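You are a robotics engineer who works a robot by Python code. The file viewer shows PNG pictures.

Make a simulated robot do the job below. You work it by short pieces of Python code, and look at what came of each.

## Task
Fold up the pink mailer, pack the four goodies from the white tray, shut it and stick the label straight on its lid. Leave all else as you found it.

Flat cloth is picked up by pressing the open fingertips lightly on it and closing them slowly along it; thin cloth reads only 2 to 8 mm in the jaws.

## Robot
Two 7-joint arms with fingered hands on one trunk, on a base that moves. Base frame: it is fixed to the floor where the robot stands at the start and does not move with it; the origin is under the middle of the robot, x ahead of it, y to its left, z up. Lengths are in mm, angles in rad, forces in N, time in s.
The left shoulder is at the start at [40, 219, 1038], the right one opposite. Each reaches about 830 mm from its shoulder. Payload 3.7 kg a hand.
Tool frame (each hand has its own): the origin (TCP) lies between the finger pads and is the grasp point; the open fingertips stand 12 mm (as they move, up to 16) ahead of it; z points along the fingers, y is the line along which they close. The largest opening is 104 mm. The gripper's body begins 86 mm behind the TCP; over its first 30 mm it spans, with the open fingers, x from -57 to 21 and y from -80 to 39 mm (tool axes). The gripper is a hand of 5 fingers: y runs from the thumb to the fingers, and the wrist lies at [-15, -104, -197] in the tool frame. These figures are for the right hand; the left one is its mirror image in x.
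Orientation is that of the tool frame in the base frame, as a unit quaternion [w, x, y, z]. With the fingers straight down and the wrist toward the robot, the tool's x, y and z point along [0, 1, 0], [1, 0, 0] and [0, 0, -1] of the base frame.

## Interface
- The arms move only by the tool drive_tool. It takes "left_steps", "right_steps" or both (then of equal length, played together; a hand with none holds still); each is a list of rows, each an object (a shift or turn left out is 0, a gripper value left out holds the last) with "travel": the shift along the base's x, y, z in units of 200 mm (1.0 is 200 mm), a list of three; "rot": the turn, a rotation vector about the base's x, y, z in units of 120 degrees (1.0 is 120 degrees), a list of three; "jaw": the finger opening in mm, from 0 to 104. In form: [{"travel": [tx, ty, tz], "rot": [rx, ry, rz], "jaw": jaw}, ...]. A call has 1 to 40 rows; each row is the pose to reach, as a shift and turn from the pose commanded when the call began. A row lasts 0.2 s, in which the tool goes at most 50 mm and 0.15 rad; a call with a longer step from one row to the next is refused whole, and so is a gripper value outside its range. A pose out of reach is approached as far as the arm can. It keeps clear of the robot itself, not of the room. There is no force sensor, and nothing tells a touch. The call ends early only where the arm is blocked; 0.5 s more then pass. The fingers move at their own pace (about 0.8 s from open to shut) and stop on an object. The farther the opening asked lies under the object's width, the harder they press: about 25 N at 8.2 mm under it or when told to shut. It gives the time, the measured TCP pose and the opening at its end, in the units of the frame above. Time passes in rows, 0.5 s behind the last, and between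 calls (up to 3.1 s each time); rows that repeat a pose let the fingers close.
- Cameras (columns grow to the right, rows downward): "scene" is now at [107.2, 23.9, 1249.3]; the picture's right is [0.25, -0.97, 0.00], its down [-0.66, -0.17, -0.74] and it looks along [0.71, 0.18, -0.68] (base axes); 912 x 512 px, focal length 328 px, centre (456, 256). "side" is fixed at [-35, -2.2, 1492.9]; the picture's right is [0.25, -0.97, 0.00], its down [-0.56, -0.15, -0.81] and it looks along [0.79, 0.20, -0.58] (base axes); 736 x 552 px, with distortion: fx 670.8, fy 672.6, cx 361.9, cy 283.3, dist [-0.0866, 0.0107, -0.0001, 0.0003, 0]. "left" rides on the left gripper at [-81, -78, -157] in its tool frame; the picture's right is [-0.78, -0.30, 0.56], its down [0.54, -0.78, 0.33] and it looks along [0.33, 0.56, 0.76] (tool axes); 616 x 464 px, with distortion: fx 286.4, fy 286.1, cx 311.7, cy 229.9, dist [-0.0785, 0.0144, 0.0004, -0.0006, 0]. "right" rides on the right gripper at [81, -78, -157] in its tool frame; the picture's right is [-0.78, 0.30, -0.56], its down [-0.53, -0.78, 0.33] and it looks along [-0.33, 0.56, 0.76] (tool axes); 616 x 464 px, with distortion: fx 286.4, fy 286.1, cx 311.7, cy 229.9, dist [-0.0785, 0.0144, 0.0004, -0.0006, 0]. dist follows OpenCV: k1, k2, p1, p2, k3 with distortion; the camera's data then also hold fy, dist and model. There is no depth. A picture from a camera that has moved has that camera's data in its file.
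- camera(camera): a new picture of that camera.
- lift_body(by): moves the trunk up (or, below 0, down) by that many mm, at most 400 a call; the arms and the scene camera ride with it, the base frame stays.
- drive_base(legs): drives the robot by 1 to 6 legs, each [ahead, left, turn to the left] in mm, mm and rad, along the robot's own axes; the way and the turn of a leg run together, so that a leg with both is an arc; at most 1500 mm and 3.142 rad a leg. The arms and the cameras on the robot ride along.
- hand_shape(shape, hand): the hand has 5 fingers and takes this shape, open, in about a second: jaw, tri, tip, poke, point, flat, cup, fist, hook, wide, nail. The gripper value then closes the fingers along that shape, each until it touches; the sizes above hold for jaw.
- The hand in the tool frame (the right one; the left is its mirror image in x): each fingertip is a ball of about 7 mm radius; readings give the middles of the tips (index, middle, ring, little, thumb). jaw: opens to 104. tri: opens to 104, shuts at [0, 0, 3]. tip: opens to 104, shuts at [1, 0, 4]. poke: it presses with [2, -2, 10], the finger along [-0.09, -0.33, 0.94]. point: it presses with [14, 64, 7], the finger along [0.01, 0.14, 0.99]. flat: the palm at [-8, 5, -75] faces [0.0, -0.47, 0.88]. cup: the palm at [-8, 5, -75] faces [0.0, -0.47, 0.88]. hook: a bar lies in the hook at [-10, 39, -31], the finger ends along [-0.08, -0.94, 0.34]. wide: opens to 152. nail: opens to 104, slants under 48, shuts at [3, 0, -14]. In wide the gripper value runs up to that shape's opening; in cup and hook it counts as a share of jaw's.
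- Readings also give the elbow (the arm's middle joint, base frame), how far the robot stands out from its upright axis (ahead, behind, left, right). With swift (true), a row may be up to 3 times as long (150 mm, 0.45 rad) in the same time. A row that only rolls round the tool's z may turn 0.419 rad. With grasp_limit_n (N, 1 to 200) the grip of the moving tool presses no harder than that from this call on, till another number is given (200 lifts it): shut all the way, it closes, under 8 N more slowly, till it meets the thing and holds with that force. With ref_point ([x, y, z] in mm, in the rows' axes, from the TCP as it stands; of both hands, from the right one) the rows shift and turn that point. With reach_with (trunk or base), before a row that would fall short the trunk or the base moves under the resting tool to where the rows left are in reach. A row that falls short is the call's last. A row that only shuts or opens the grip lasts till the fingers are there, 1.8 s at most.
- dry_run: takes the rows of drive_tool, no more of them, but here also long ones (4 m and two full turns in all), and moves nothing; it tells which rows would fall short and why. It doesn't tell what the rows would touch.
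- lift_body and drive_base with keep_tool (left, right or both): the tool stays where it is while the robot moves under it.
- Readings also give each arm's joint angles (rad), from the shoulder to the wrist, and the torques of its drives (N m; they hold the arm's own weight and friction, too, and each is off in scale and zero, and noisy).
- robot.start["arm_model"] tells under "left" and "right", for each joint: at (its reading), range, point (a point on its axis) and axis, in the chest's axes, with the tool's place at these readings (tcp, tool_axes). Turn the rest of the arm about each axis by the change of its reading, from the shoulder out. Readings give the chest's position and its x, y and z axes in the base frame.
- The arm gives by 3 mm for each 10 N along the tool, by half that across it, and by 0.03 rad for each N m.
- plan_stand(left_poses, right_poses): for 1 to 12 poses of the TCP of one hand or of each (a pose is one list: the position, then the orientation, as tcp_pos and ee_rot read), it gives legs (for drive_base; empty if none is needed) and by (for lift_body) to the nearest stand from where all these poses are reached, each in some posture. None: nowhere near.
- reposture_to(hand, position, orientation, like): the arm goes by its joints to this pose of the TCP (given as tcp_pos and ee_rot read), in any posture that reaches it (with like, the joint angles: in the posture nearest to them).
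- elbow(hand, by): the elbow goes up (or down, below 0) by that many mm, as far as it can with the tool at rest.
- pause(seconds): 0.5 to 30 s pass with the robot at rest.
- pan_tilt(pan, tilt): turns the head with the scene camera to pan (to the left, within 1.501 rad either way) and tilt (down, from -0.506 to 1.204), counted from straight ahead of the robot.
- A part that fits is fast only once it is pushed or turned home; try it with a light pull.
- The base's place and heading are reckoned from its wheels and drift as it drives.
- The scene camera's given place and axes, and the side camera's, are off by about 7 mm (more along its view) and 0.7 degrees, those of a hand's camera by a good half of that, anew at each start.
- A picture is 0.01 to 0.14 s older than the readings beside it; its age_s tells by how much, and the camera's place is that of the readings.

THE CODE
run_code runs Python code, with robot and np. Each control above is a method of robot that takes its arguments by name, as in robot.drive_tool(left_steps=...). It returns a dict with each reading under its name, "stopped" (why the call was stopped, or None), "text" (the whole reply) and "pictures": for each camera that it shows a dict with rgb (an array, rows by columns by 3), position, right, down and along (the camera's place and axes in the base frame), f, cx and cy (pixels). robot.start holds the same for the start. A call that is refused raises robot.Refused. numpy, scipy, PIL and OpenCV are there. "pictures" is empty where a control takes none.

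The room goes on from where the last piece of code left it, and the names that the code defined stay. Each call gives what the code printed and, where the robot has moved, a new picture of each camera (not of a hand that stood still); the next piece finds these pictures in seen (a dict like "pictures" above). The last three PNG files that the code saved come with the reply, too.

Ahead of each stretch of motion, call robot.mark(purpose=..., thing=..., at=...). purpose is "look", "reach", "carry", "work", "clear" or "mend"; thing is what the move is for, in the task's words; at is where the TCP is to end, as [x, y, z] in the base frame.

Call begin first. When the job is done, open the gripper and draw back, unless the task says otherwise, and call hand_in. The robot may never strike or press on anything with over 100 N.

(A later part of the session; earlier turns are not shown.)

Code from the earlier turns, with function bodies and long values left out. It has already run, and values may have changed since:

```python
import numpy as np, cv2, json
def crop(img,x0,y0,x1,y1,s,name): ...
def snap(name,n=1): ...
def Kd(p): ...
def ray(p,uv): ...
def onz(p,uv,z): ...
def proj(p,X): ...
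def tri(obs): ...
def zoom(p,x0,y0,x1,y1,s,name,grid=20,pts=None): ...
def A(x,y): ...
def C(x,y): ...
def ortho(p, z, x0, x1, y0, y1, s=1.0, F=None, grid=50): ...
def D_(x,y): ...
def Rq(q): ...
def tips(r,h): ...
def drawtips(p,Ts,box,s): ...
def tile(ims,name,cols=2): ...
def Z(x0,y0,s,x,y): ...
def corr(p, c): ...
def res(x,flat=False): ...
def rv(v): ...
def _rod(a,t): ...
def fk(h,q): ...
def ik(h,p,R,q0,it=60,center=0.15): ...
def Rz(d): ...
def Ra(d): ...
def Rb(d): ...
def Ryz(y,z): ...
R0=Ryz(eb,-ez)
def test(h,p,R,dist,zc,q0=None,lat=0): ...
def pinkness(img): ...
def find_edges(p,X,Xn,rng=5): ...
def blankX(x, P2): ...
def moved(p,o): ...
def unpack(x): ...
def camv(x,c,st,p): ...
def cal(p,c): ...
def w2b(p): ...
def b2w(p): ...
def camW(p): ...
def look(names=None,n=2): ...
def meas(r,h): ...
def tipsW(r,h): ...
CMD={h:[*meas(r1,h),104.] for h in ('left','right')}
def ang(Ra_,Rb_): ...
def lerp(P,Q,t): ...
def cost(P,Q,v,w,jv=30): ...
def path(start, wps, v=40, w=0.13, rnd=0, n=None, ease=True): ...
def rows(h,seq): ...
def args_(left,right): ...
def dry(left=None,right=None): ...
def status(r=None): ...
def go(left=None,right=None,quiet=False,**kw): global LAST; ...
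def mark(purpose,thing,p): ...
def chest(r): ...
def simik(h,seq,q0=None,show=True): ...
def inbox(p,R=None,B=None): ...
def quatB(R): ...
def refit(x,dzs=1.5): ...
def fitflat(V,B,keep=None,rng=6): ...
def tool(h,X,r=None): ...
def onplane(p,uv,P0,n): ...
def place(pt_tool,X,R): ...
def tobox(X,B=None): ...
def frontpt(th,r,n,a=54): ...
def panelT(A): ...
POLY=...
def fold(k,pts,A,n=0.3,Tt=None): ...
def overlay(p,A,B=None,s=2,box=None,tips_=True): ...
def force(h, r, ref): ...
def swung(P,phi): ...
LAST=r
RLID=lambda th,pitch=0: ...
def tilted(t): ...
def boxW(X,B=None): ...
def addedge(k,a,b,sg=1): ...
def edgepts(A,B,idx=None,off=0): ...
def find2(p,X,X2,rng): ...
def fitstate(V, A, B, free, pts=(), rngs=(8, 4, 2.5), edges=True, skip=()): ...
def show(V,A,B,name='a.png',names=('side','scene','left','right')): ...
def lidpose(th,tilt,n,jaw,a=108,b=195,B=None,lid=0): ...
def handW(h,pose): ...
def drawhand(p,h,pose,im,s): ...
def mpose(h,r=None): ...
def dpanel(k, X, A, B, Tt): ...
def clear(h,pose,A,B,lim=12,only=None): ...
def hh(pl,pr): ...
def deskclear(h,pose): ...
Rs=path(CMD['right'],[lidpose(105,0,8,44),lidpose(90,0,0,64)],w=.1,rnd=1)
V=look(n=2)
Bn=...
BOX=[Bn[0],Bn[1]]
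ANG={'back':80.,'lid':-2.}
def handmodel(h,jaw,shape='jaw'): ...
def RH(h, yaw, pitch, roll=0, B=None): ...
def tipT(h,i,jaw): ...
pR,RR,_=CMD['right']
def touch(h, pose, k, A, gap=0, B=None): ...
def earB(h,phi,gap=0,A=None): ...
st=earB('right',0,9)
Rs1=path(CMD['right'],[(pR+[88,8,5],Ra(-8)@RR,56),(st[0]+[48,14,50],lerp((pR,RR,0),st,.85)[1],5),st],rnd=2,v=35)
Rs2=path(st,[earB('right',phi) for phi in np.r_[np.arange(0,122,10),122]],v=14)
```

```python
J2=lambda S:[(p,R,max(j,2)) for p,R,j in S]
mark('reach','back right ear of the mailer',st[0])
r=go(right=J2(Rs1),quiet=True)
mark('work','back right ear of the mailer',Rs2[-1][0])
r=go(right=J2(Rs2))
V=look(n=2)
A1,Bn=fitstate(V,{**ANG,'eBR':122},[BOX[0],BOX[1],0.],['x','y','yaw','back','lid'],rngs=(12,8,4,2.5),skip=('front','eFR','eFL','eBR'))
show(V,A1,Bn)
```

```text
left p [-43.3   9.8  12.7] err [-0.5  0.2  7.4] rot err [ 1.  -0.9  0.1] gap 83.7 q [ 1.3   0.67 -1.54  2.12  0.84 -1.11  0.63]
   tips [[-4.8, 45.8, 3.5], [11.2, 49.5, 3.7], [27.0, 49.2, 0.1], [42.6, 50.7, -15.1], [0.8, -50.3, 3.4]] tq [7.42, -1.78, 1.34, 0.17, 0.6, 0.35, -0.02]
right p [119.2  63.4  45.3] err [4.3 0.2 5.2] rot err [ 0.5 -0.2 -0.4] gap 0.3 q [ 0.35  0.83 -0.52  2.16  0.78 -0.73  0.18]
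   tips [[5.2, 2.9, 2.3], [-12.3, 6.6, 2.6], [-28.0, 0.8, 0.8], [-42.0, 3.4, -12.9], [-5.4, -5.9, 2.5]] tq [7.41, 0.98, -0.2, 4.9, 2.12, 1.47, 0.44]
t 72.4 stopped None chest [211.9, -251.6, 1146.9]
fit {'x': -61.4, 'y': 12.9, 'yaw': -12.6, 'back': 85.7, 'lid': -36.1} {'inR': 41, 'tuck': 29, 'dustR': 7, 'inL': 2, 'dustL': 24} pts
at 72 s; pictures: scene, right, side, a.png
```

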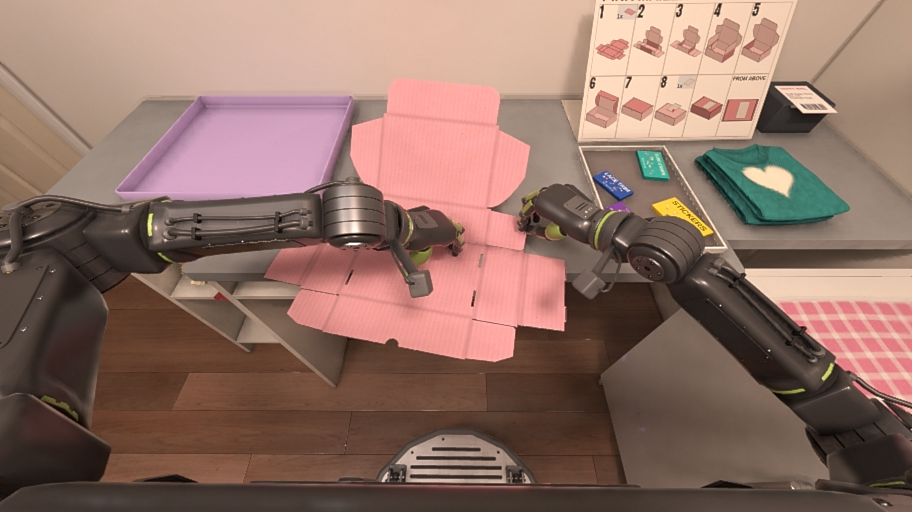

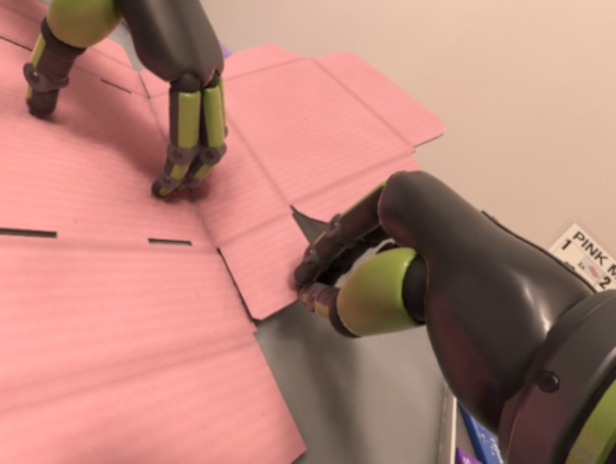

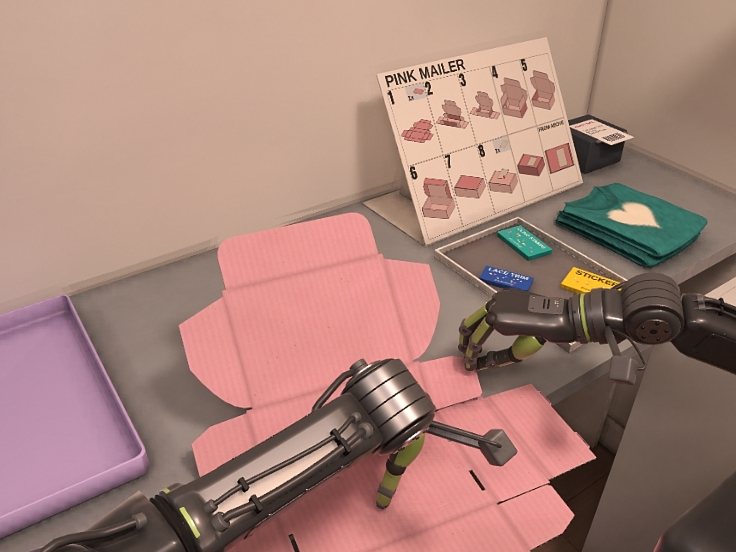

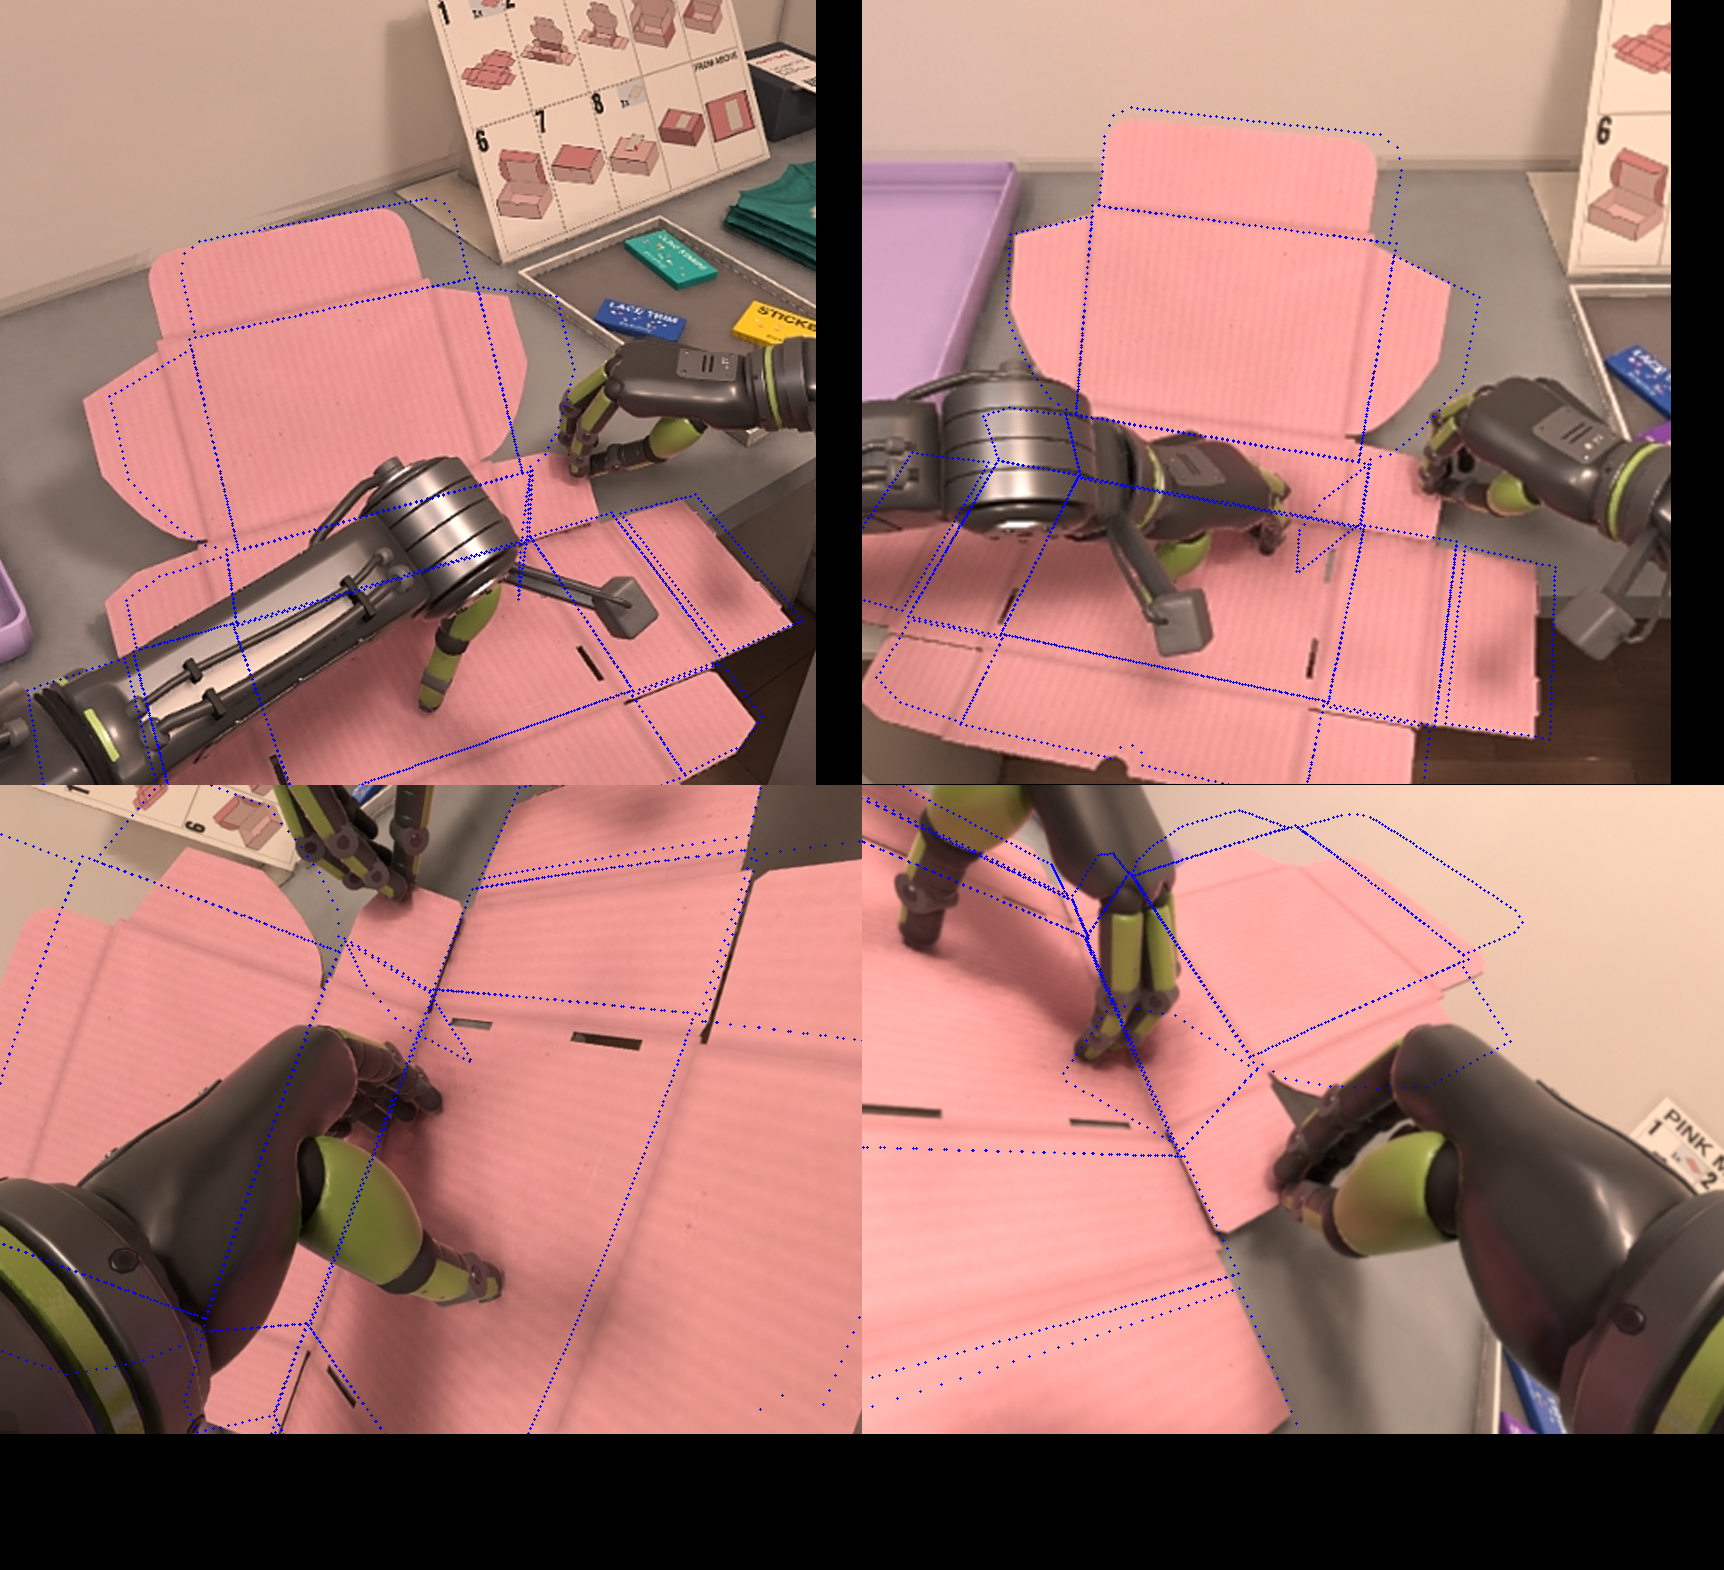

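```python
A1,Bn=fitstate(V,{'back':60.,'lid':0.},[np.array([-70,10,0.]),-10,0.],['x','y','yaw','back','lid','eBR'],
  pts=[('scene','base',(109,-39),(474,298)),('scene','base',(109,39),(482,260)),('scene','base',(-109,-39),(349,276)),('side','base',(109,-39),(477,480)),('left','base',(109,-39),(432,183)),('left','base',(109,39),(337,171)),('scene','dustR',(163.5,258),(530,146)),('side','dustR',(163.5,258),(429,264)),('side','dustL',(-163.5,258),(179,325))],rngs=(5,3,2.5),skip=('front','eFR','eFL'))
show(V,A1,Bn)
print(tobox(tipsW(LAST,'right'),Bn).round(1),tobox(tipsW(LAST,'left'),Bn).round(1))
print(tobox(boxW(fold('eBR',POLY['eBR'],A1),Bn),Bn).round(1))
zoom(V['right'],230,190,390,350,7,'b.png'); zoom(V['left'],200,0,360,130,7,'c.png')
```

```text
fit {'x': -73.3, 'y': 7.8, 'yaw': -10.7, 'back': 50.4, 'lid': -5.6, 'eBR': 5.9} {'inR': 60, 'eBR': 49, 'dustR': 80, 'tuck': 96, 'eBL': 19, 'dustL': 54, 'inL': 28} pts [ 0.  -0.7 -1.  -0.4  1.2  0.3 -0.9 -0.9 -0.5 -1.6 -1.3 -1.   0.5 -0.9
 -0.8 -0.5 -1.6  0.1]
[[172.7  88.8  44.7]
 [181.3 104.4  46.5]
 [195.9 112.6  45.2]
 [208.4 120.3  58.5]
 [185.2  92.1  40.2]] [[ 62.   39.7   8.3]
 [ 52.3  52.8  10.3]
 [ 40.6  62.4  16.1]
 [ 31.5  72.2  33.3]
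 [ -4.4 -30.    9.8]]
[[113.   75.8   2.6]
 [179.4  70.5   7.1]
 [182.4  71.9   9.2]
 [182.4 100.1  43.3]
 [158.4 110.3  51.7]
 [113.  115.2  50.3]]
at 72 s; pictures: a.png, b.png, c.png
```

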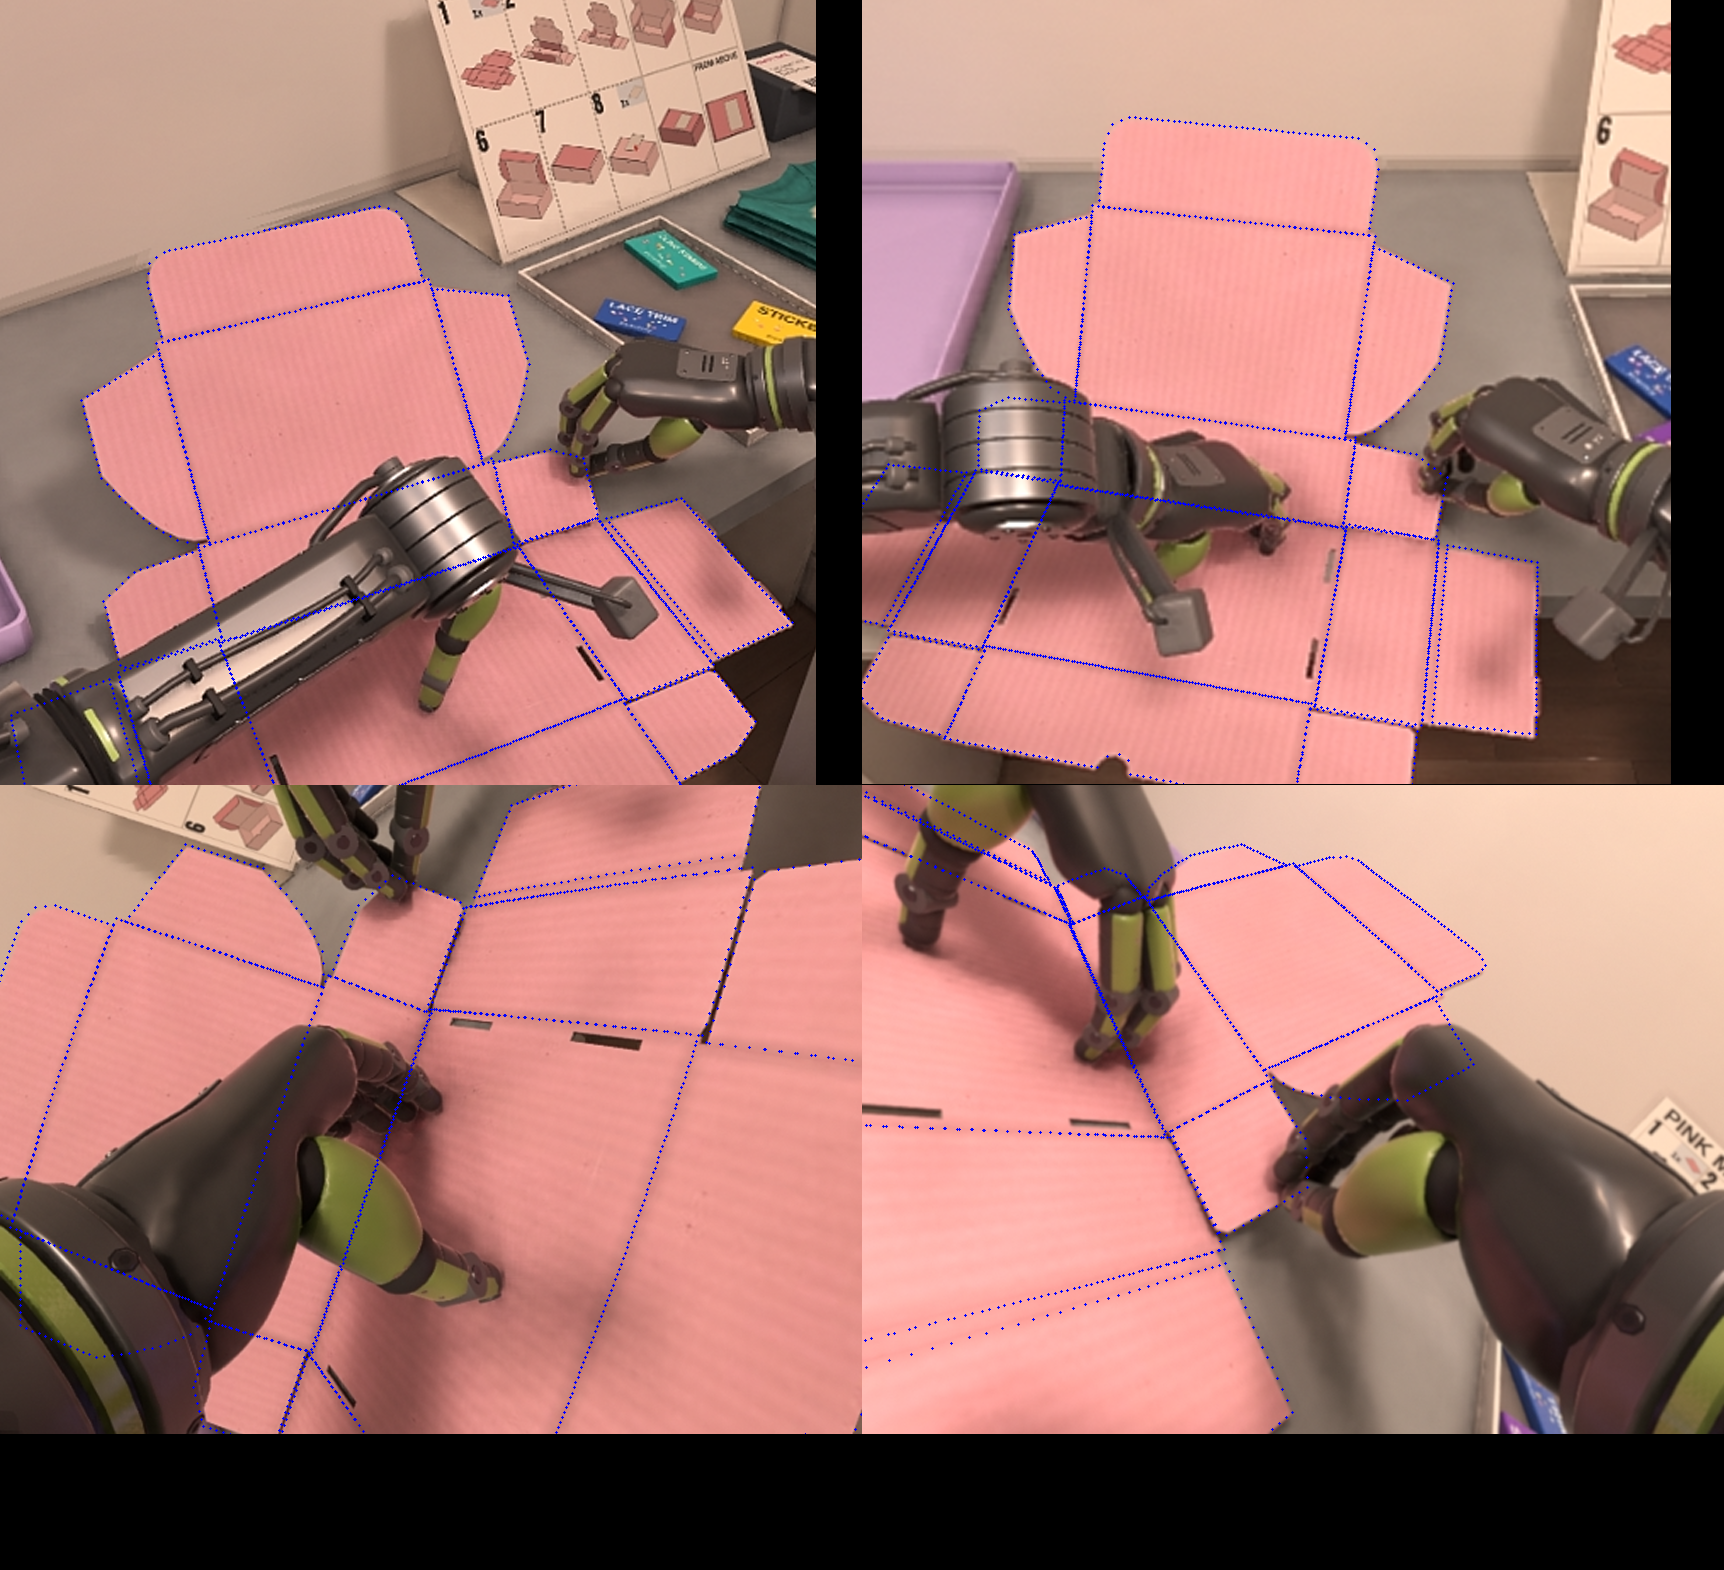

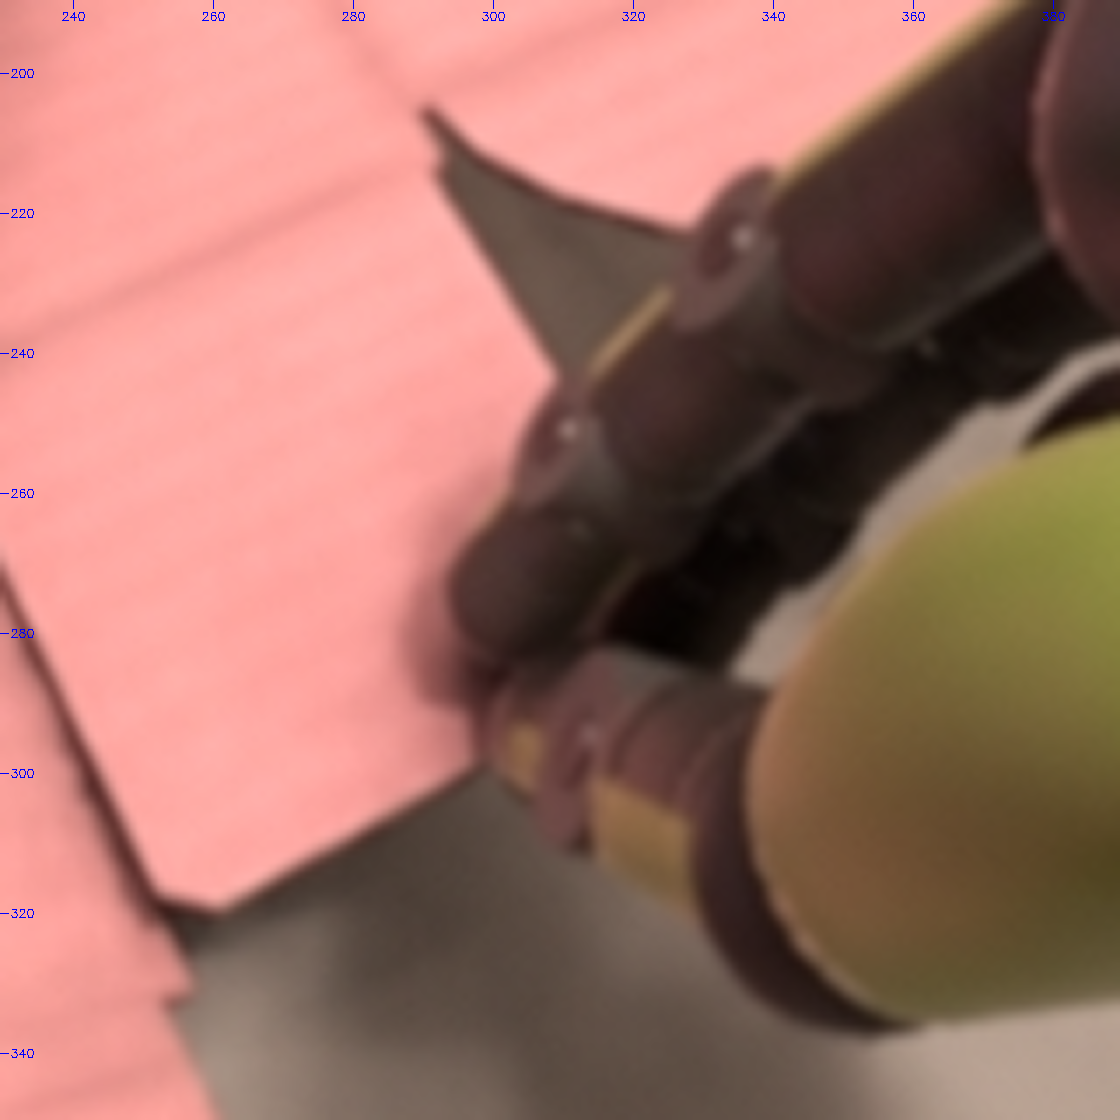

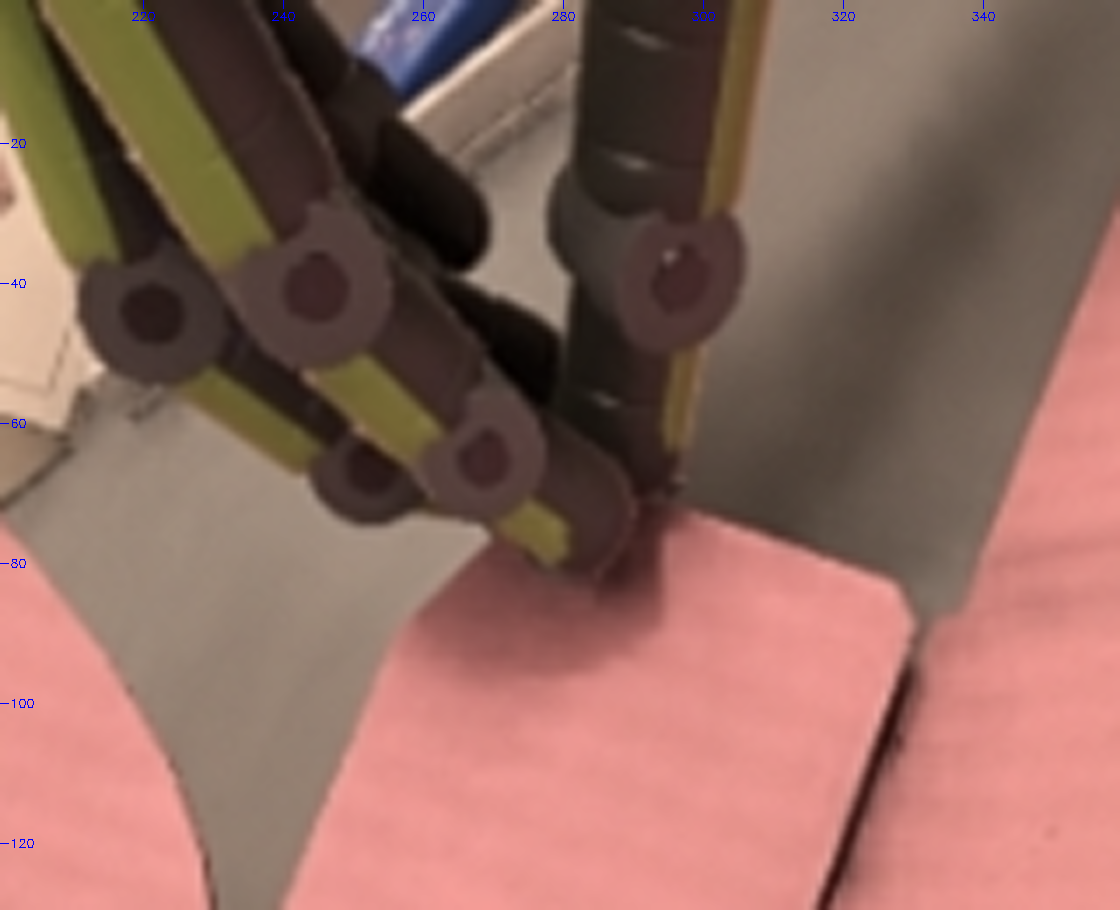

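```python
print(clear('left',mpose('left'),A1,Bn,15))
pR,RR,_=CMD['right']
Rs=path(CMD['right'],[(pR+[14,-2,8],RR,10,8),(pR+[55,-8,30],RR,30,20)])
mark('mend','back right ear of the mailer',Rs[-1][0])
r=go(right=Rs)
V=look(n=2)
A2,B2=fitstate(V,A1,Bn,['x','y','yaw','back','lid','eBR'],rngs=(14,8,4,2.5),skip=('front','eFR','eFL'))
show(V,A2,B2)
print(clear('left',mpose('left'),A2,B2,15))
```

```text
{'base': (0.1, (-6, 49, 4)), 'back': (11.9, (27, 49, 0))}
left p [-41.4   9.5  11.7] err [ 1.4 -0.2  6.4] rot err [ 0.9 -1.1 -0.1] gap 85.0 q [ 1.3   0.66 -1.54  2.12  0.85 -1.1   0.63]
   tips [[-6.5, 50.9, 4.0], [11.2, 49.5, 3.7], [27.0, 49.2, 0.1], [42.6, 50.7, -15.1], [0.8, -50.3, 3.4]] tq [8.24, -0.03, 1.44, -0.26, 0.24, -0.66, -0.12]
right p [172.   57.2  71.2] err [2.2 2.  1.1] rot err [ 0.   0.2 -0.1] gap 30.4 q [ 0.32  1.07 -0.44  2.18  1.04 -0.61  0.1 ]
   tips [[5.2, 21.3, 3.9], [-11.4, 21.7, 3.7], [-28.5, 22.6, -0.7], [-42.1, 24.2, -12.0], [0.1, -23.4, 2.8]] tq [10.13, 9.05, 3.02, 2.38, 0.01, 1.39, 0.02]
t 74.8 stopped None chest [212.6, -250.1, 1147.1]
fit {'x': -70.6, 'y': 7.9, 'yaw': -10.6, 'back': 47.3, 'lid': -3.1, 'eBR': -0.4} {'inR': 60, 'eBR': 66, 'dustR': 95, 'tuck': 141, 'eBL': 18, 'dustL': 73, 'inL': 15} pts 
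{'base': (-0.8, (-6, 49, 4)), 'back': (12.0, (27, 49, 0))}
at 75 s; pictures: scene, right, side, a.png
```

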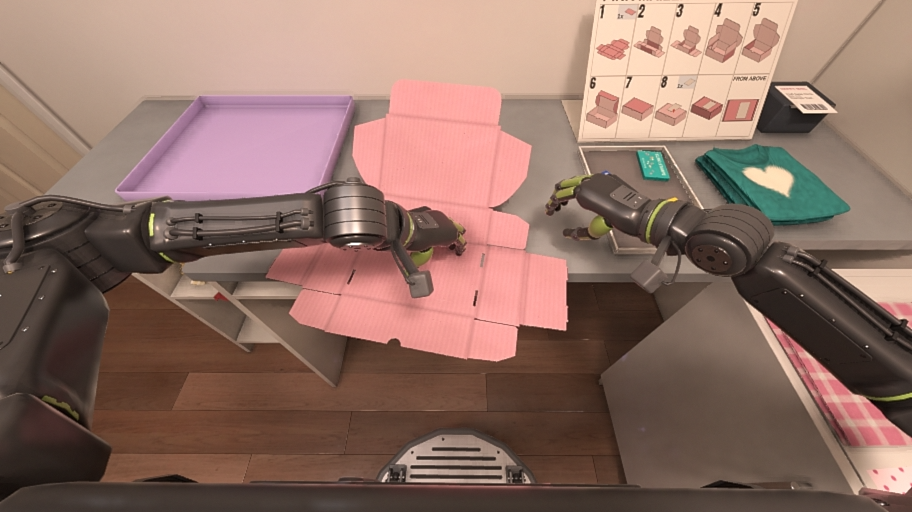

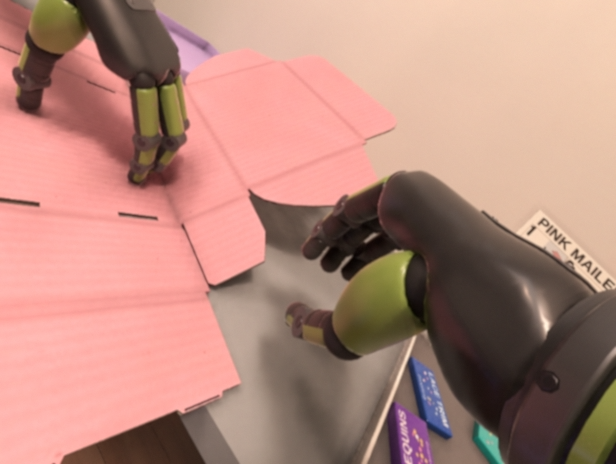

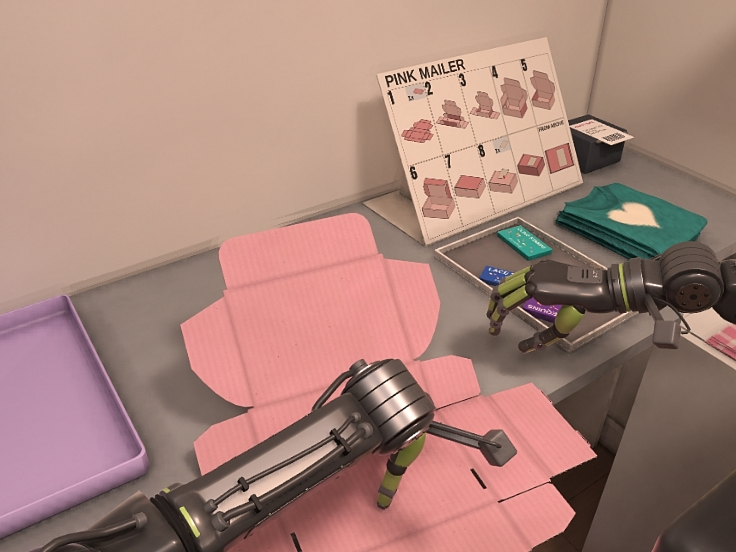

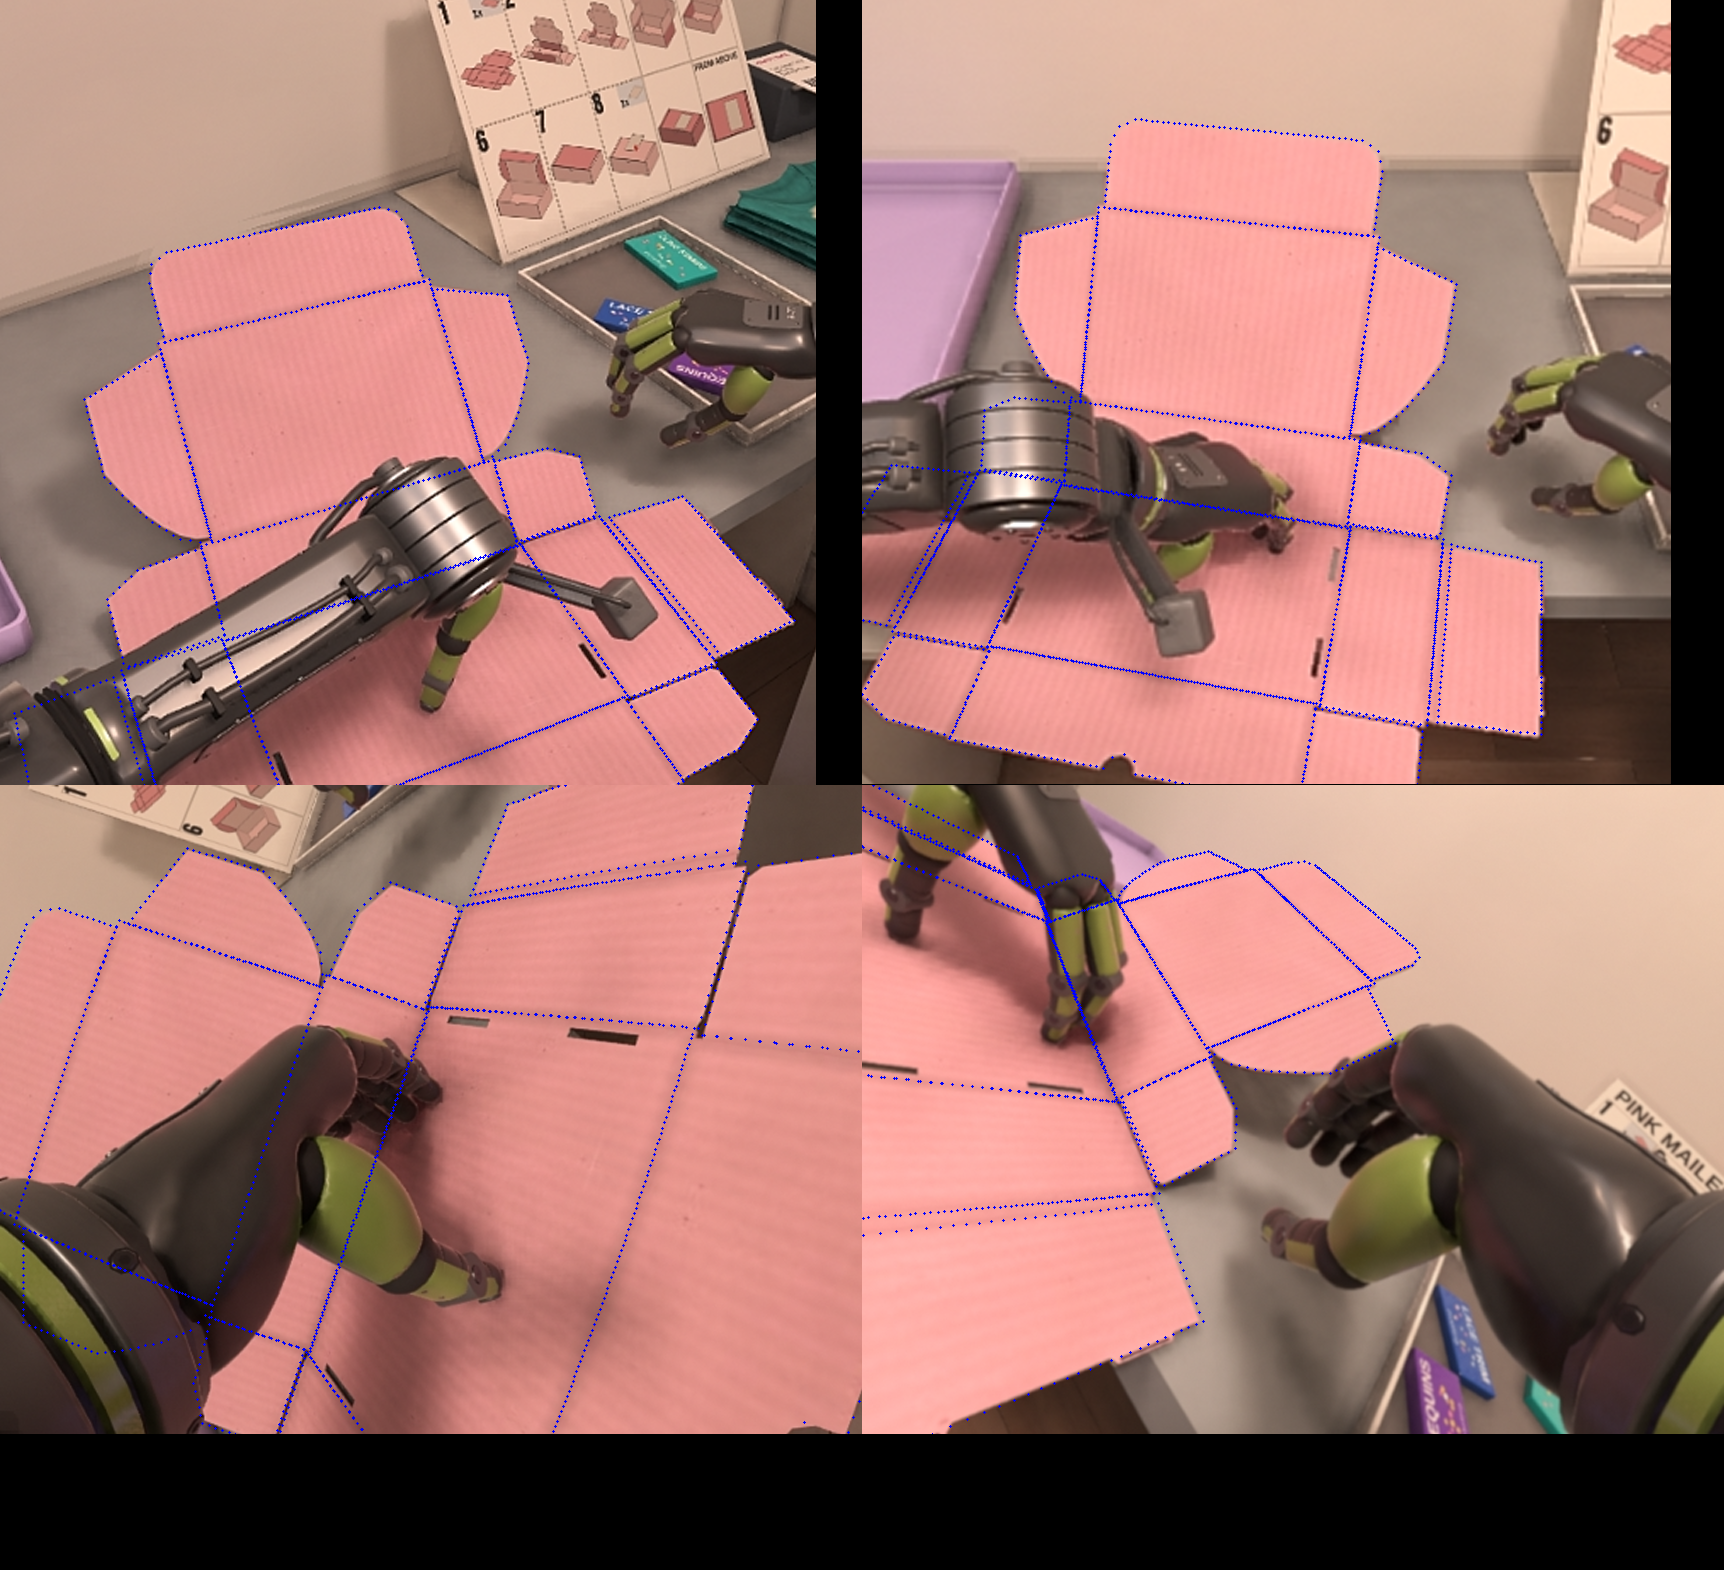

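```python
BOX=[B2[0],B2[1]]; ANG={'back':47.3,'lid':-3.1}
def frontP(th,gap=0,jaw=56,a=72,yaw=30,rr=48,pitch=None):
    A={**ANG,'front':th}; R=RH('right',yaw,np.interp(th,[0,30,100,150],[68,62,10,10]) if pitch is None else pitch)
    X=boxW(fold('front',(a,-74-rr),A,n=-2-7.5-gap))[0]
    return (place(tipT('right',4,jaw),X,R),R,jaw)
for th in (0,20,40,60,80,100):
    P_=frontP(th); print(th,clear('right',P_,{**ANG,'front':th},BOX),deskclear('right',P_),hh(mpose('left'),P_).round(0),clear('left',mpose('left'),{**ANG,'front':th},BOX,only=['front','eFL']))
```

```text
0 {'front': (-0.3, (0, -46, -22))} (104.2, (-27, 35, 0)) 52.0 {}
20 {'front': (0.1, (0, -35, 3))} (109.7, (-27, 35, 0)) 36.0 {}
40 {'front': (0.1, (0, -35, 3))} (105.8, (-11, 35, 4)) 22.0 {}
60 {'front': (0.1, (0, -35, 3))} (91.9, (-11, 35, 4)) -2.0 {}
80 {'front': (0.1, (0, -35, 3))} (74.8, (-11, 35, 4)) -8.0 {}
100 {'front': (0.1, (0, -35, 3))} (55.1, (-11, 35, 4)) -22.0 {}
at 75 s; pictures: none, as the robot has not moved
```

```python
pl,Rl=inbox([-56,28,7],Rz(-90)@Ra(-1)@R0)
p0=CMD['left'][0]
Ls=path(CMD['left'],[(p0+[-5,0,35],CMD['left'][1],80),(pl+[8,-5,42],Rl,64),(pl+[0,0,10],Rl,64,20)],rnd=2)
Ls+=path(Ls[-1],[(pl,Rl,64)],v=5)
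FP_=lambda th,gap=0,**k: frontP(th,gap,a=58,yaw=30,**k)
st=FP_(0,8); out=FP_(0,14,rr=105)
pR,RR,_=CMD['right']
Rs=path(CMD['right'],[(np.array([130,-120,70.]),lerp(CMD['right'],st,.6)[1],56),(out[0]+[0,-8,25],st[1],56),out,st],rnd=1,v=42)
for P_ in Rs: print(P_[0].round(0),clear('right',P_,ANG,BOX),end='; ')
print([clear('left',P_,ANG,BOX,only=['back','lid','eBL','dustL']) for P_ in Ls])
for th in (0,30,60,100,130,155):
    P_=FP_(th); print(th,clear('right',P_,{**ANG,'front':th},BOX),hh(Ls[-1],P_).round(0),clear('left',Ls[-1],{**ANG,'front':th},BOX,only=['front','eFL']))
Rs2=path(st,[FP_(th) for th in range(0,101,10)],v=16)
dry(Ls,Rs+Rs2); o=simik('right',Rs+Rs2); print(min(np.linalg.norm(x[4][5][:2]-chest(LAST)[0][:2]) for x in o))
```

```text
[165.  36.  70.] {}; [157.  -2.  70.] {}; [148. -41.  70.] {}; [138. -79.  70.] {}; [ 111. -107.   65.] {}; [  84. -135.   61.] {}; [  47. -147.   54.] {}; [  10. -159.   47.] {}; [ -27. -169.   37.] {}; [ -50. -171.   16.] {}; [ -43. -133.   14.] {'front': (10.2, (0, -35, 3))}; [ -39. -114.   16.] {'front': (7.4, (0, -46, -22))}; [{}, {}, {}, {}, {}, {}, {}, {}, {}, {}, {}, {'back': (11.0, (43, 41, -12))}, {'back': (8.7, (43, 41, -12))}, {'back': (7.6, (43, 41, -12))}]
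0 {'front': (-0.3, (0, -46, -22))} 112.0 {}
30 {'front': (0.1, (0, -35, 3))} 108.0 {}
60 {'front': (0.1, (0, -35, 3))} 76.0 {}
100 {'front': (0.1, (0, -35, 3))} 29.0 {}
130 {'front': (0.1, (0, -35, 3))} 13.0 {}
155 {'front': (0.1, (0, -35, 3))} 3.0 {}
23 rows: right hand would fall short: row 3, 4, 5, 6, 7, 8, 9, 10, 11, 16, 17, 18, 19, 20, 21, 22, 23 (row 3: joint 4 at its end (1 is at the shoulder); short by 10.0 mm and 0.017 rad; another posture of the arm reaches the last pose; with reach_with the robot looks for a place from which the rows are in reach)
left fingertips at the last pose, as now bent (base frame): [[457.0, 122.0, 864.0], [469.0, 133.0, 864.0], [482.0, 143.0, 868.0], [495.0, 152.0, 883.0], [400.0, 205.0, 867.0]]
right fingertips at the last pose, as now bent (base frame): [[436.0, 67.0, 921.0], [452.0, 61.0, 921.0], [468.0, 54.0, 925.0], [480.0, 48.0, 937.0], [425.0, 24.0, 914.0]]
right max err 71.1 0.139 min margin 0.02 at row 2 [-0.39  0.9  -0.08  2.49  0.34 -0.45  0.42] end [ 0.2  -0.25 -0.72  2.3  -0.35 -1.82  0.16]
55.45417587847859
at 75 s; pictures: scene, side
```

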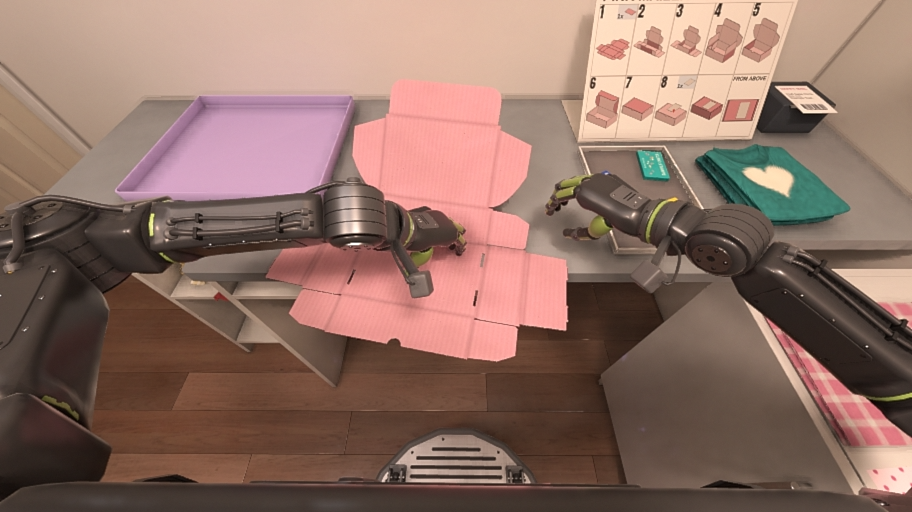

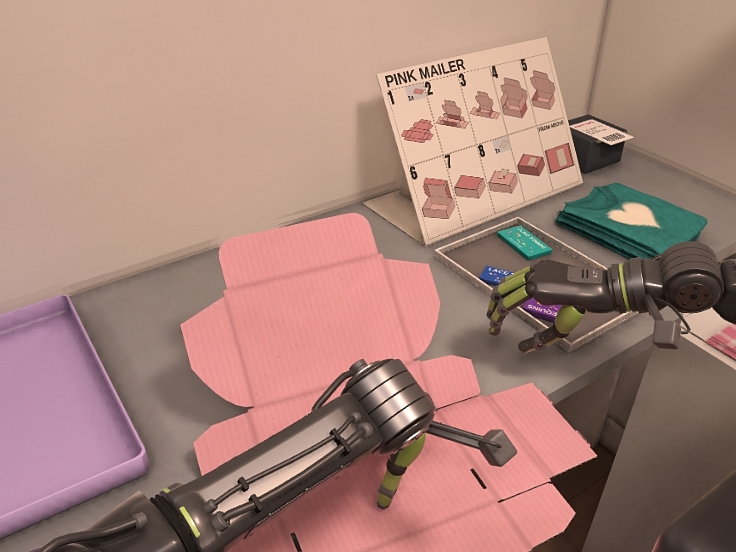

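```python
for yaw,p0_,a_ in [(60,45,75),(70,45,80),(80,45,80),(70,35,80)]:
    FP_=lambda th,gap=0,rr=53: frontP(th,gap,a=a_,yaw=yaw,rr=rr,pitch=np.interp(th,[0,30,100,150],[p0_,p0_,20,15]))
    st=touch('right',FP_(0),'front',{**ANG,'front':0},0); st=FP_(0,12); out=FP_(0,16,rr=92)
    Rs=path(CMD['right'],[(np.array([150,-110,70.]),st[1],56),(out[0]+[0,-5,35],st[1],56),out,st],rnd=1,v=42)
    Rs2=path(st,[FP_(th) for th in range(0,101,10)],v=16)
    print('==',yaw,p0_,clear('right',st,ANG,BOX),[ (clear('right',FP_(th),{**ANG,'front':th},BOX),hh(Ls[-1],FP_(th)).round(0)) for th in (30,100,150)])
    seqs,N=args_(Ls,Rs+Rs2); print(robot.dry_run(**{h+'_steps':rows(h,s) for h,s in seqs.items()})['text'].split('\n')[0]); o=simik('right',Rs+Rs2)
```

```text
== 60 45 {'front': (-7.6, (-1, -49, -39)), 'eFR': (-5.7, (-1, -49, -39))} [({'front': (-4.7, (0, -47, -28)), 'eFR': (0.3, (-1, -48, -34))}, np.float64(98.0)), ({'front': (0.1, (0, -35, 3))}, np.float64(45.0)), ({'front': (0.1, (0, -35, 3))}, np.float64(12.0))]
right hand would fall short: row 5, 6, 7, 8, 9, 10, 15, 16, 17, 18 (row 5: joint 4 at its end (1 is at the shoulder); short by 37.0 mm and 0.035 rad; another posture of the arm reaches the last pose; with reach_with the robot looks for a place from which the rows are in reach)
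right max err 64.4 0.129 min margin 0.02 at row 3 [-0.6   1.22  0.03  2.49  0.74 -0.1   0.18] end [ 0.4   0.26 -0.7   2.42  0.43 -1.48  0.22]
== 70 45 {'front': (-7.1, (-1, -48, -34)), 'eFR': (-10.9, (-1, -49, -39))} [({'front': (-9.0, (0, -47, -28)), 'eFR': (-6.8, (0, -47, -28))}, np.float64(100.0)), ({'front': (0.1, (0, -35, 3))}, np.float64(50.0)), ({'front': (0.1, (0, -35, 3))}, np.float64(13.0))]
right hand would fall short: row 6, 7, 8, 9 (row 6: joint 4 at its end (1 is at the shoulder); short by 11.0 mm and 0.0 rad; another posture of the arm reaches the last pose; with reach_with the robot looks for a place from which the rows are in reach)
right max err 33.3 0.065 min margin 0.02 at row 5 [-0.    1.33 -0.78  2.49  1.84  0.12 -1.05] end [ 2.21  0.26 -2.54  2.38  2.83  0.66 -0.72]
== 80 45 {'front': (-6.5, (-1, -48, -34)), 'eFR': (-10.9, (-1, -49, -39))} [({'front': (-10.6, (0, -47, -28)), 'eFR': (-9.0, (0, -47, -28))}, np.float64(98.0)), ({'front': (0.1, (0, -35, 3)), 'eFR': (10.2, (0, -46, -22))}, np.float64(49.0)), ({'front': (0.1, (0, -35, 3))}, np.float64(15.0))]
every row is in reach
right max err 0.0 0.000 min margin 0.03 at row 8 [-0.13  0.78 -0.62  2.48  1.07 -0.45 -0.53] end [ 0.56  0.46 -0.74  2.32  0.91 -1.25  0.02]
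== 70 35 {'front': (-9.4, (-1, -48, -34)), 'eFR': (-8.6, (-1, -48, -34))} [({'front': (-10.7, (0, -46, -22)), 'eFR': (-3.6, (0, -47, -28))}, np.float64(89.0)), ({'front': (0.1, (0, -35, 3))}, np.float64(50.0)), ({'front': (0.1, (0, -35, 3))}, np.float64(13.0))]
right hand would fall short: row 5, 6, 7, 8, 9, 10 (row 5: joint 4 at its end (1 is at the shoulder); short by 19.0 mm and 0.017 rad; another posture of the arm reaches the last pose; with reach_with the robot looks for a place from which the rows are in reach)
right max err 65.3 0.138 min margin 0.02 at row 4 [-0.21  1.4  -0.35  2.49  0.92 -0.17  0.08] end [ 0.54  0.44 -0.77  2.38  0.69 -1.29  0.22]
at 75 s; pictures: scene, side
```

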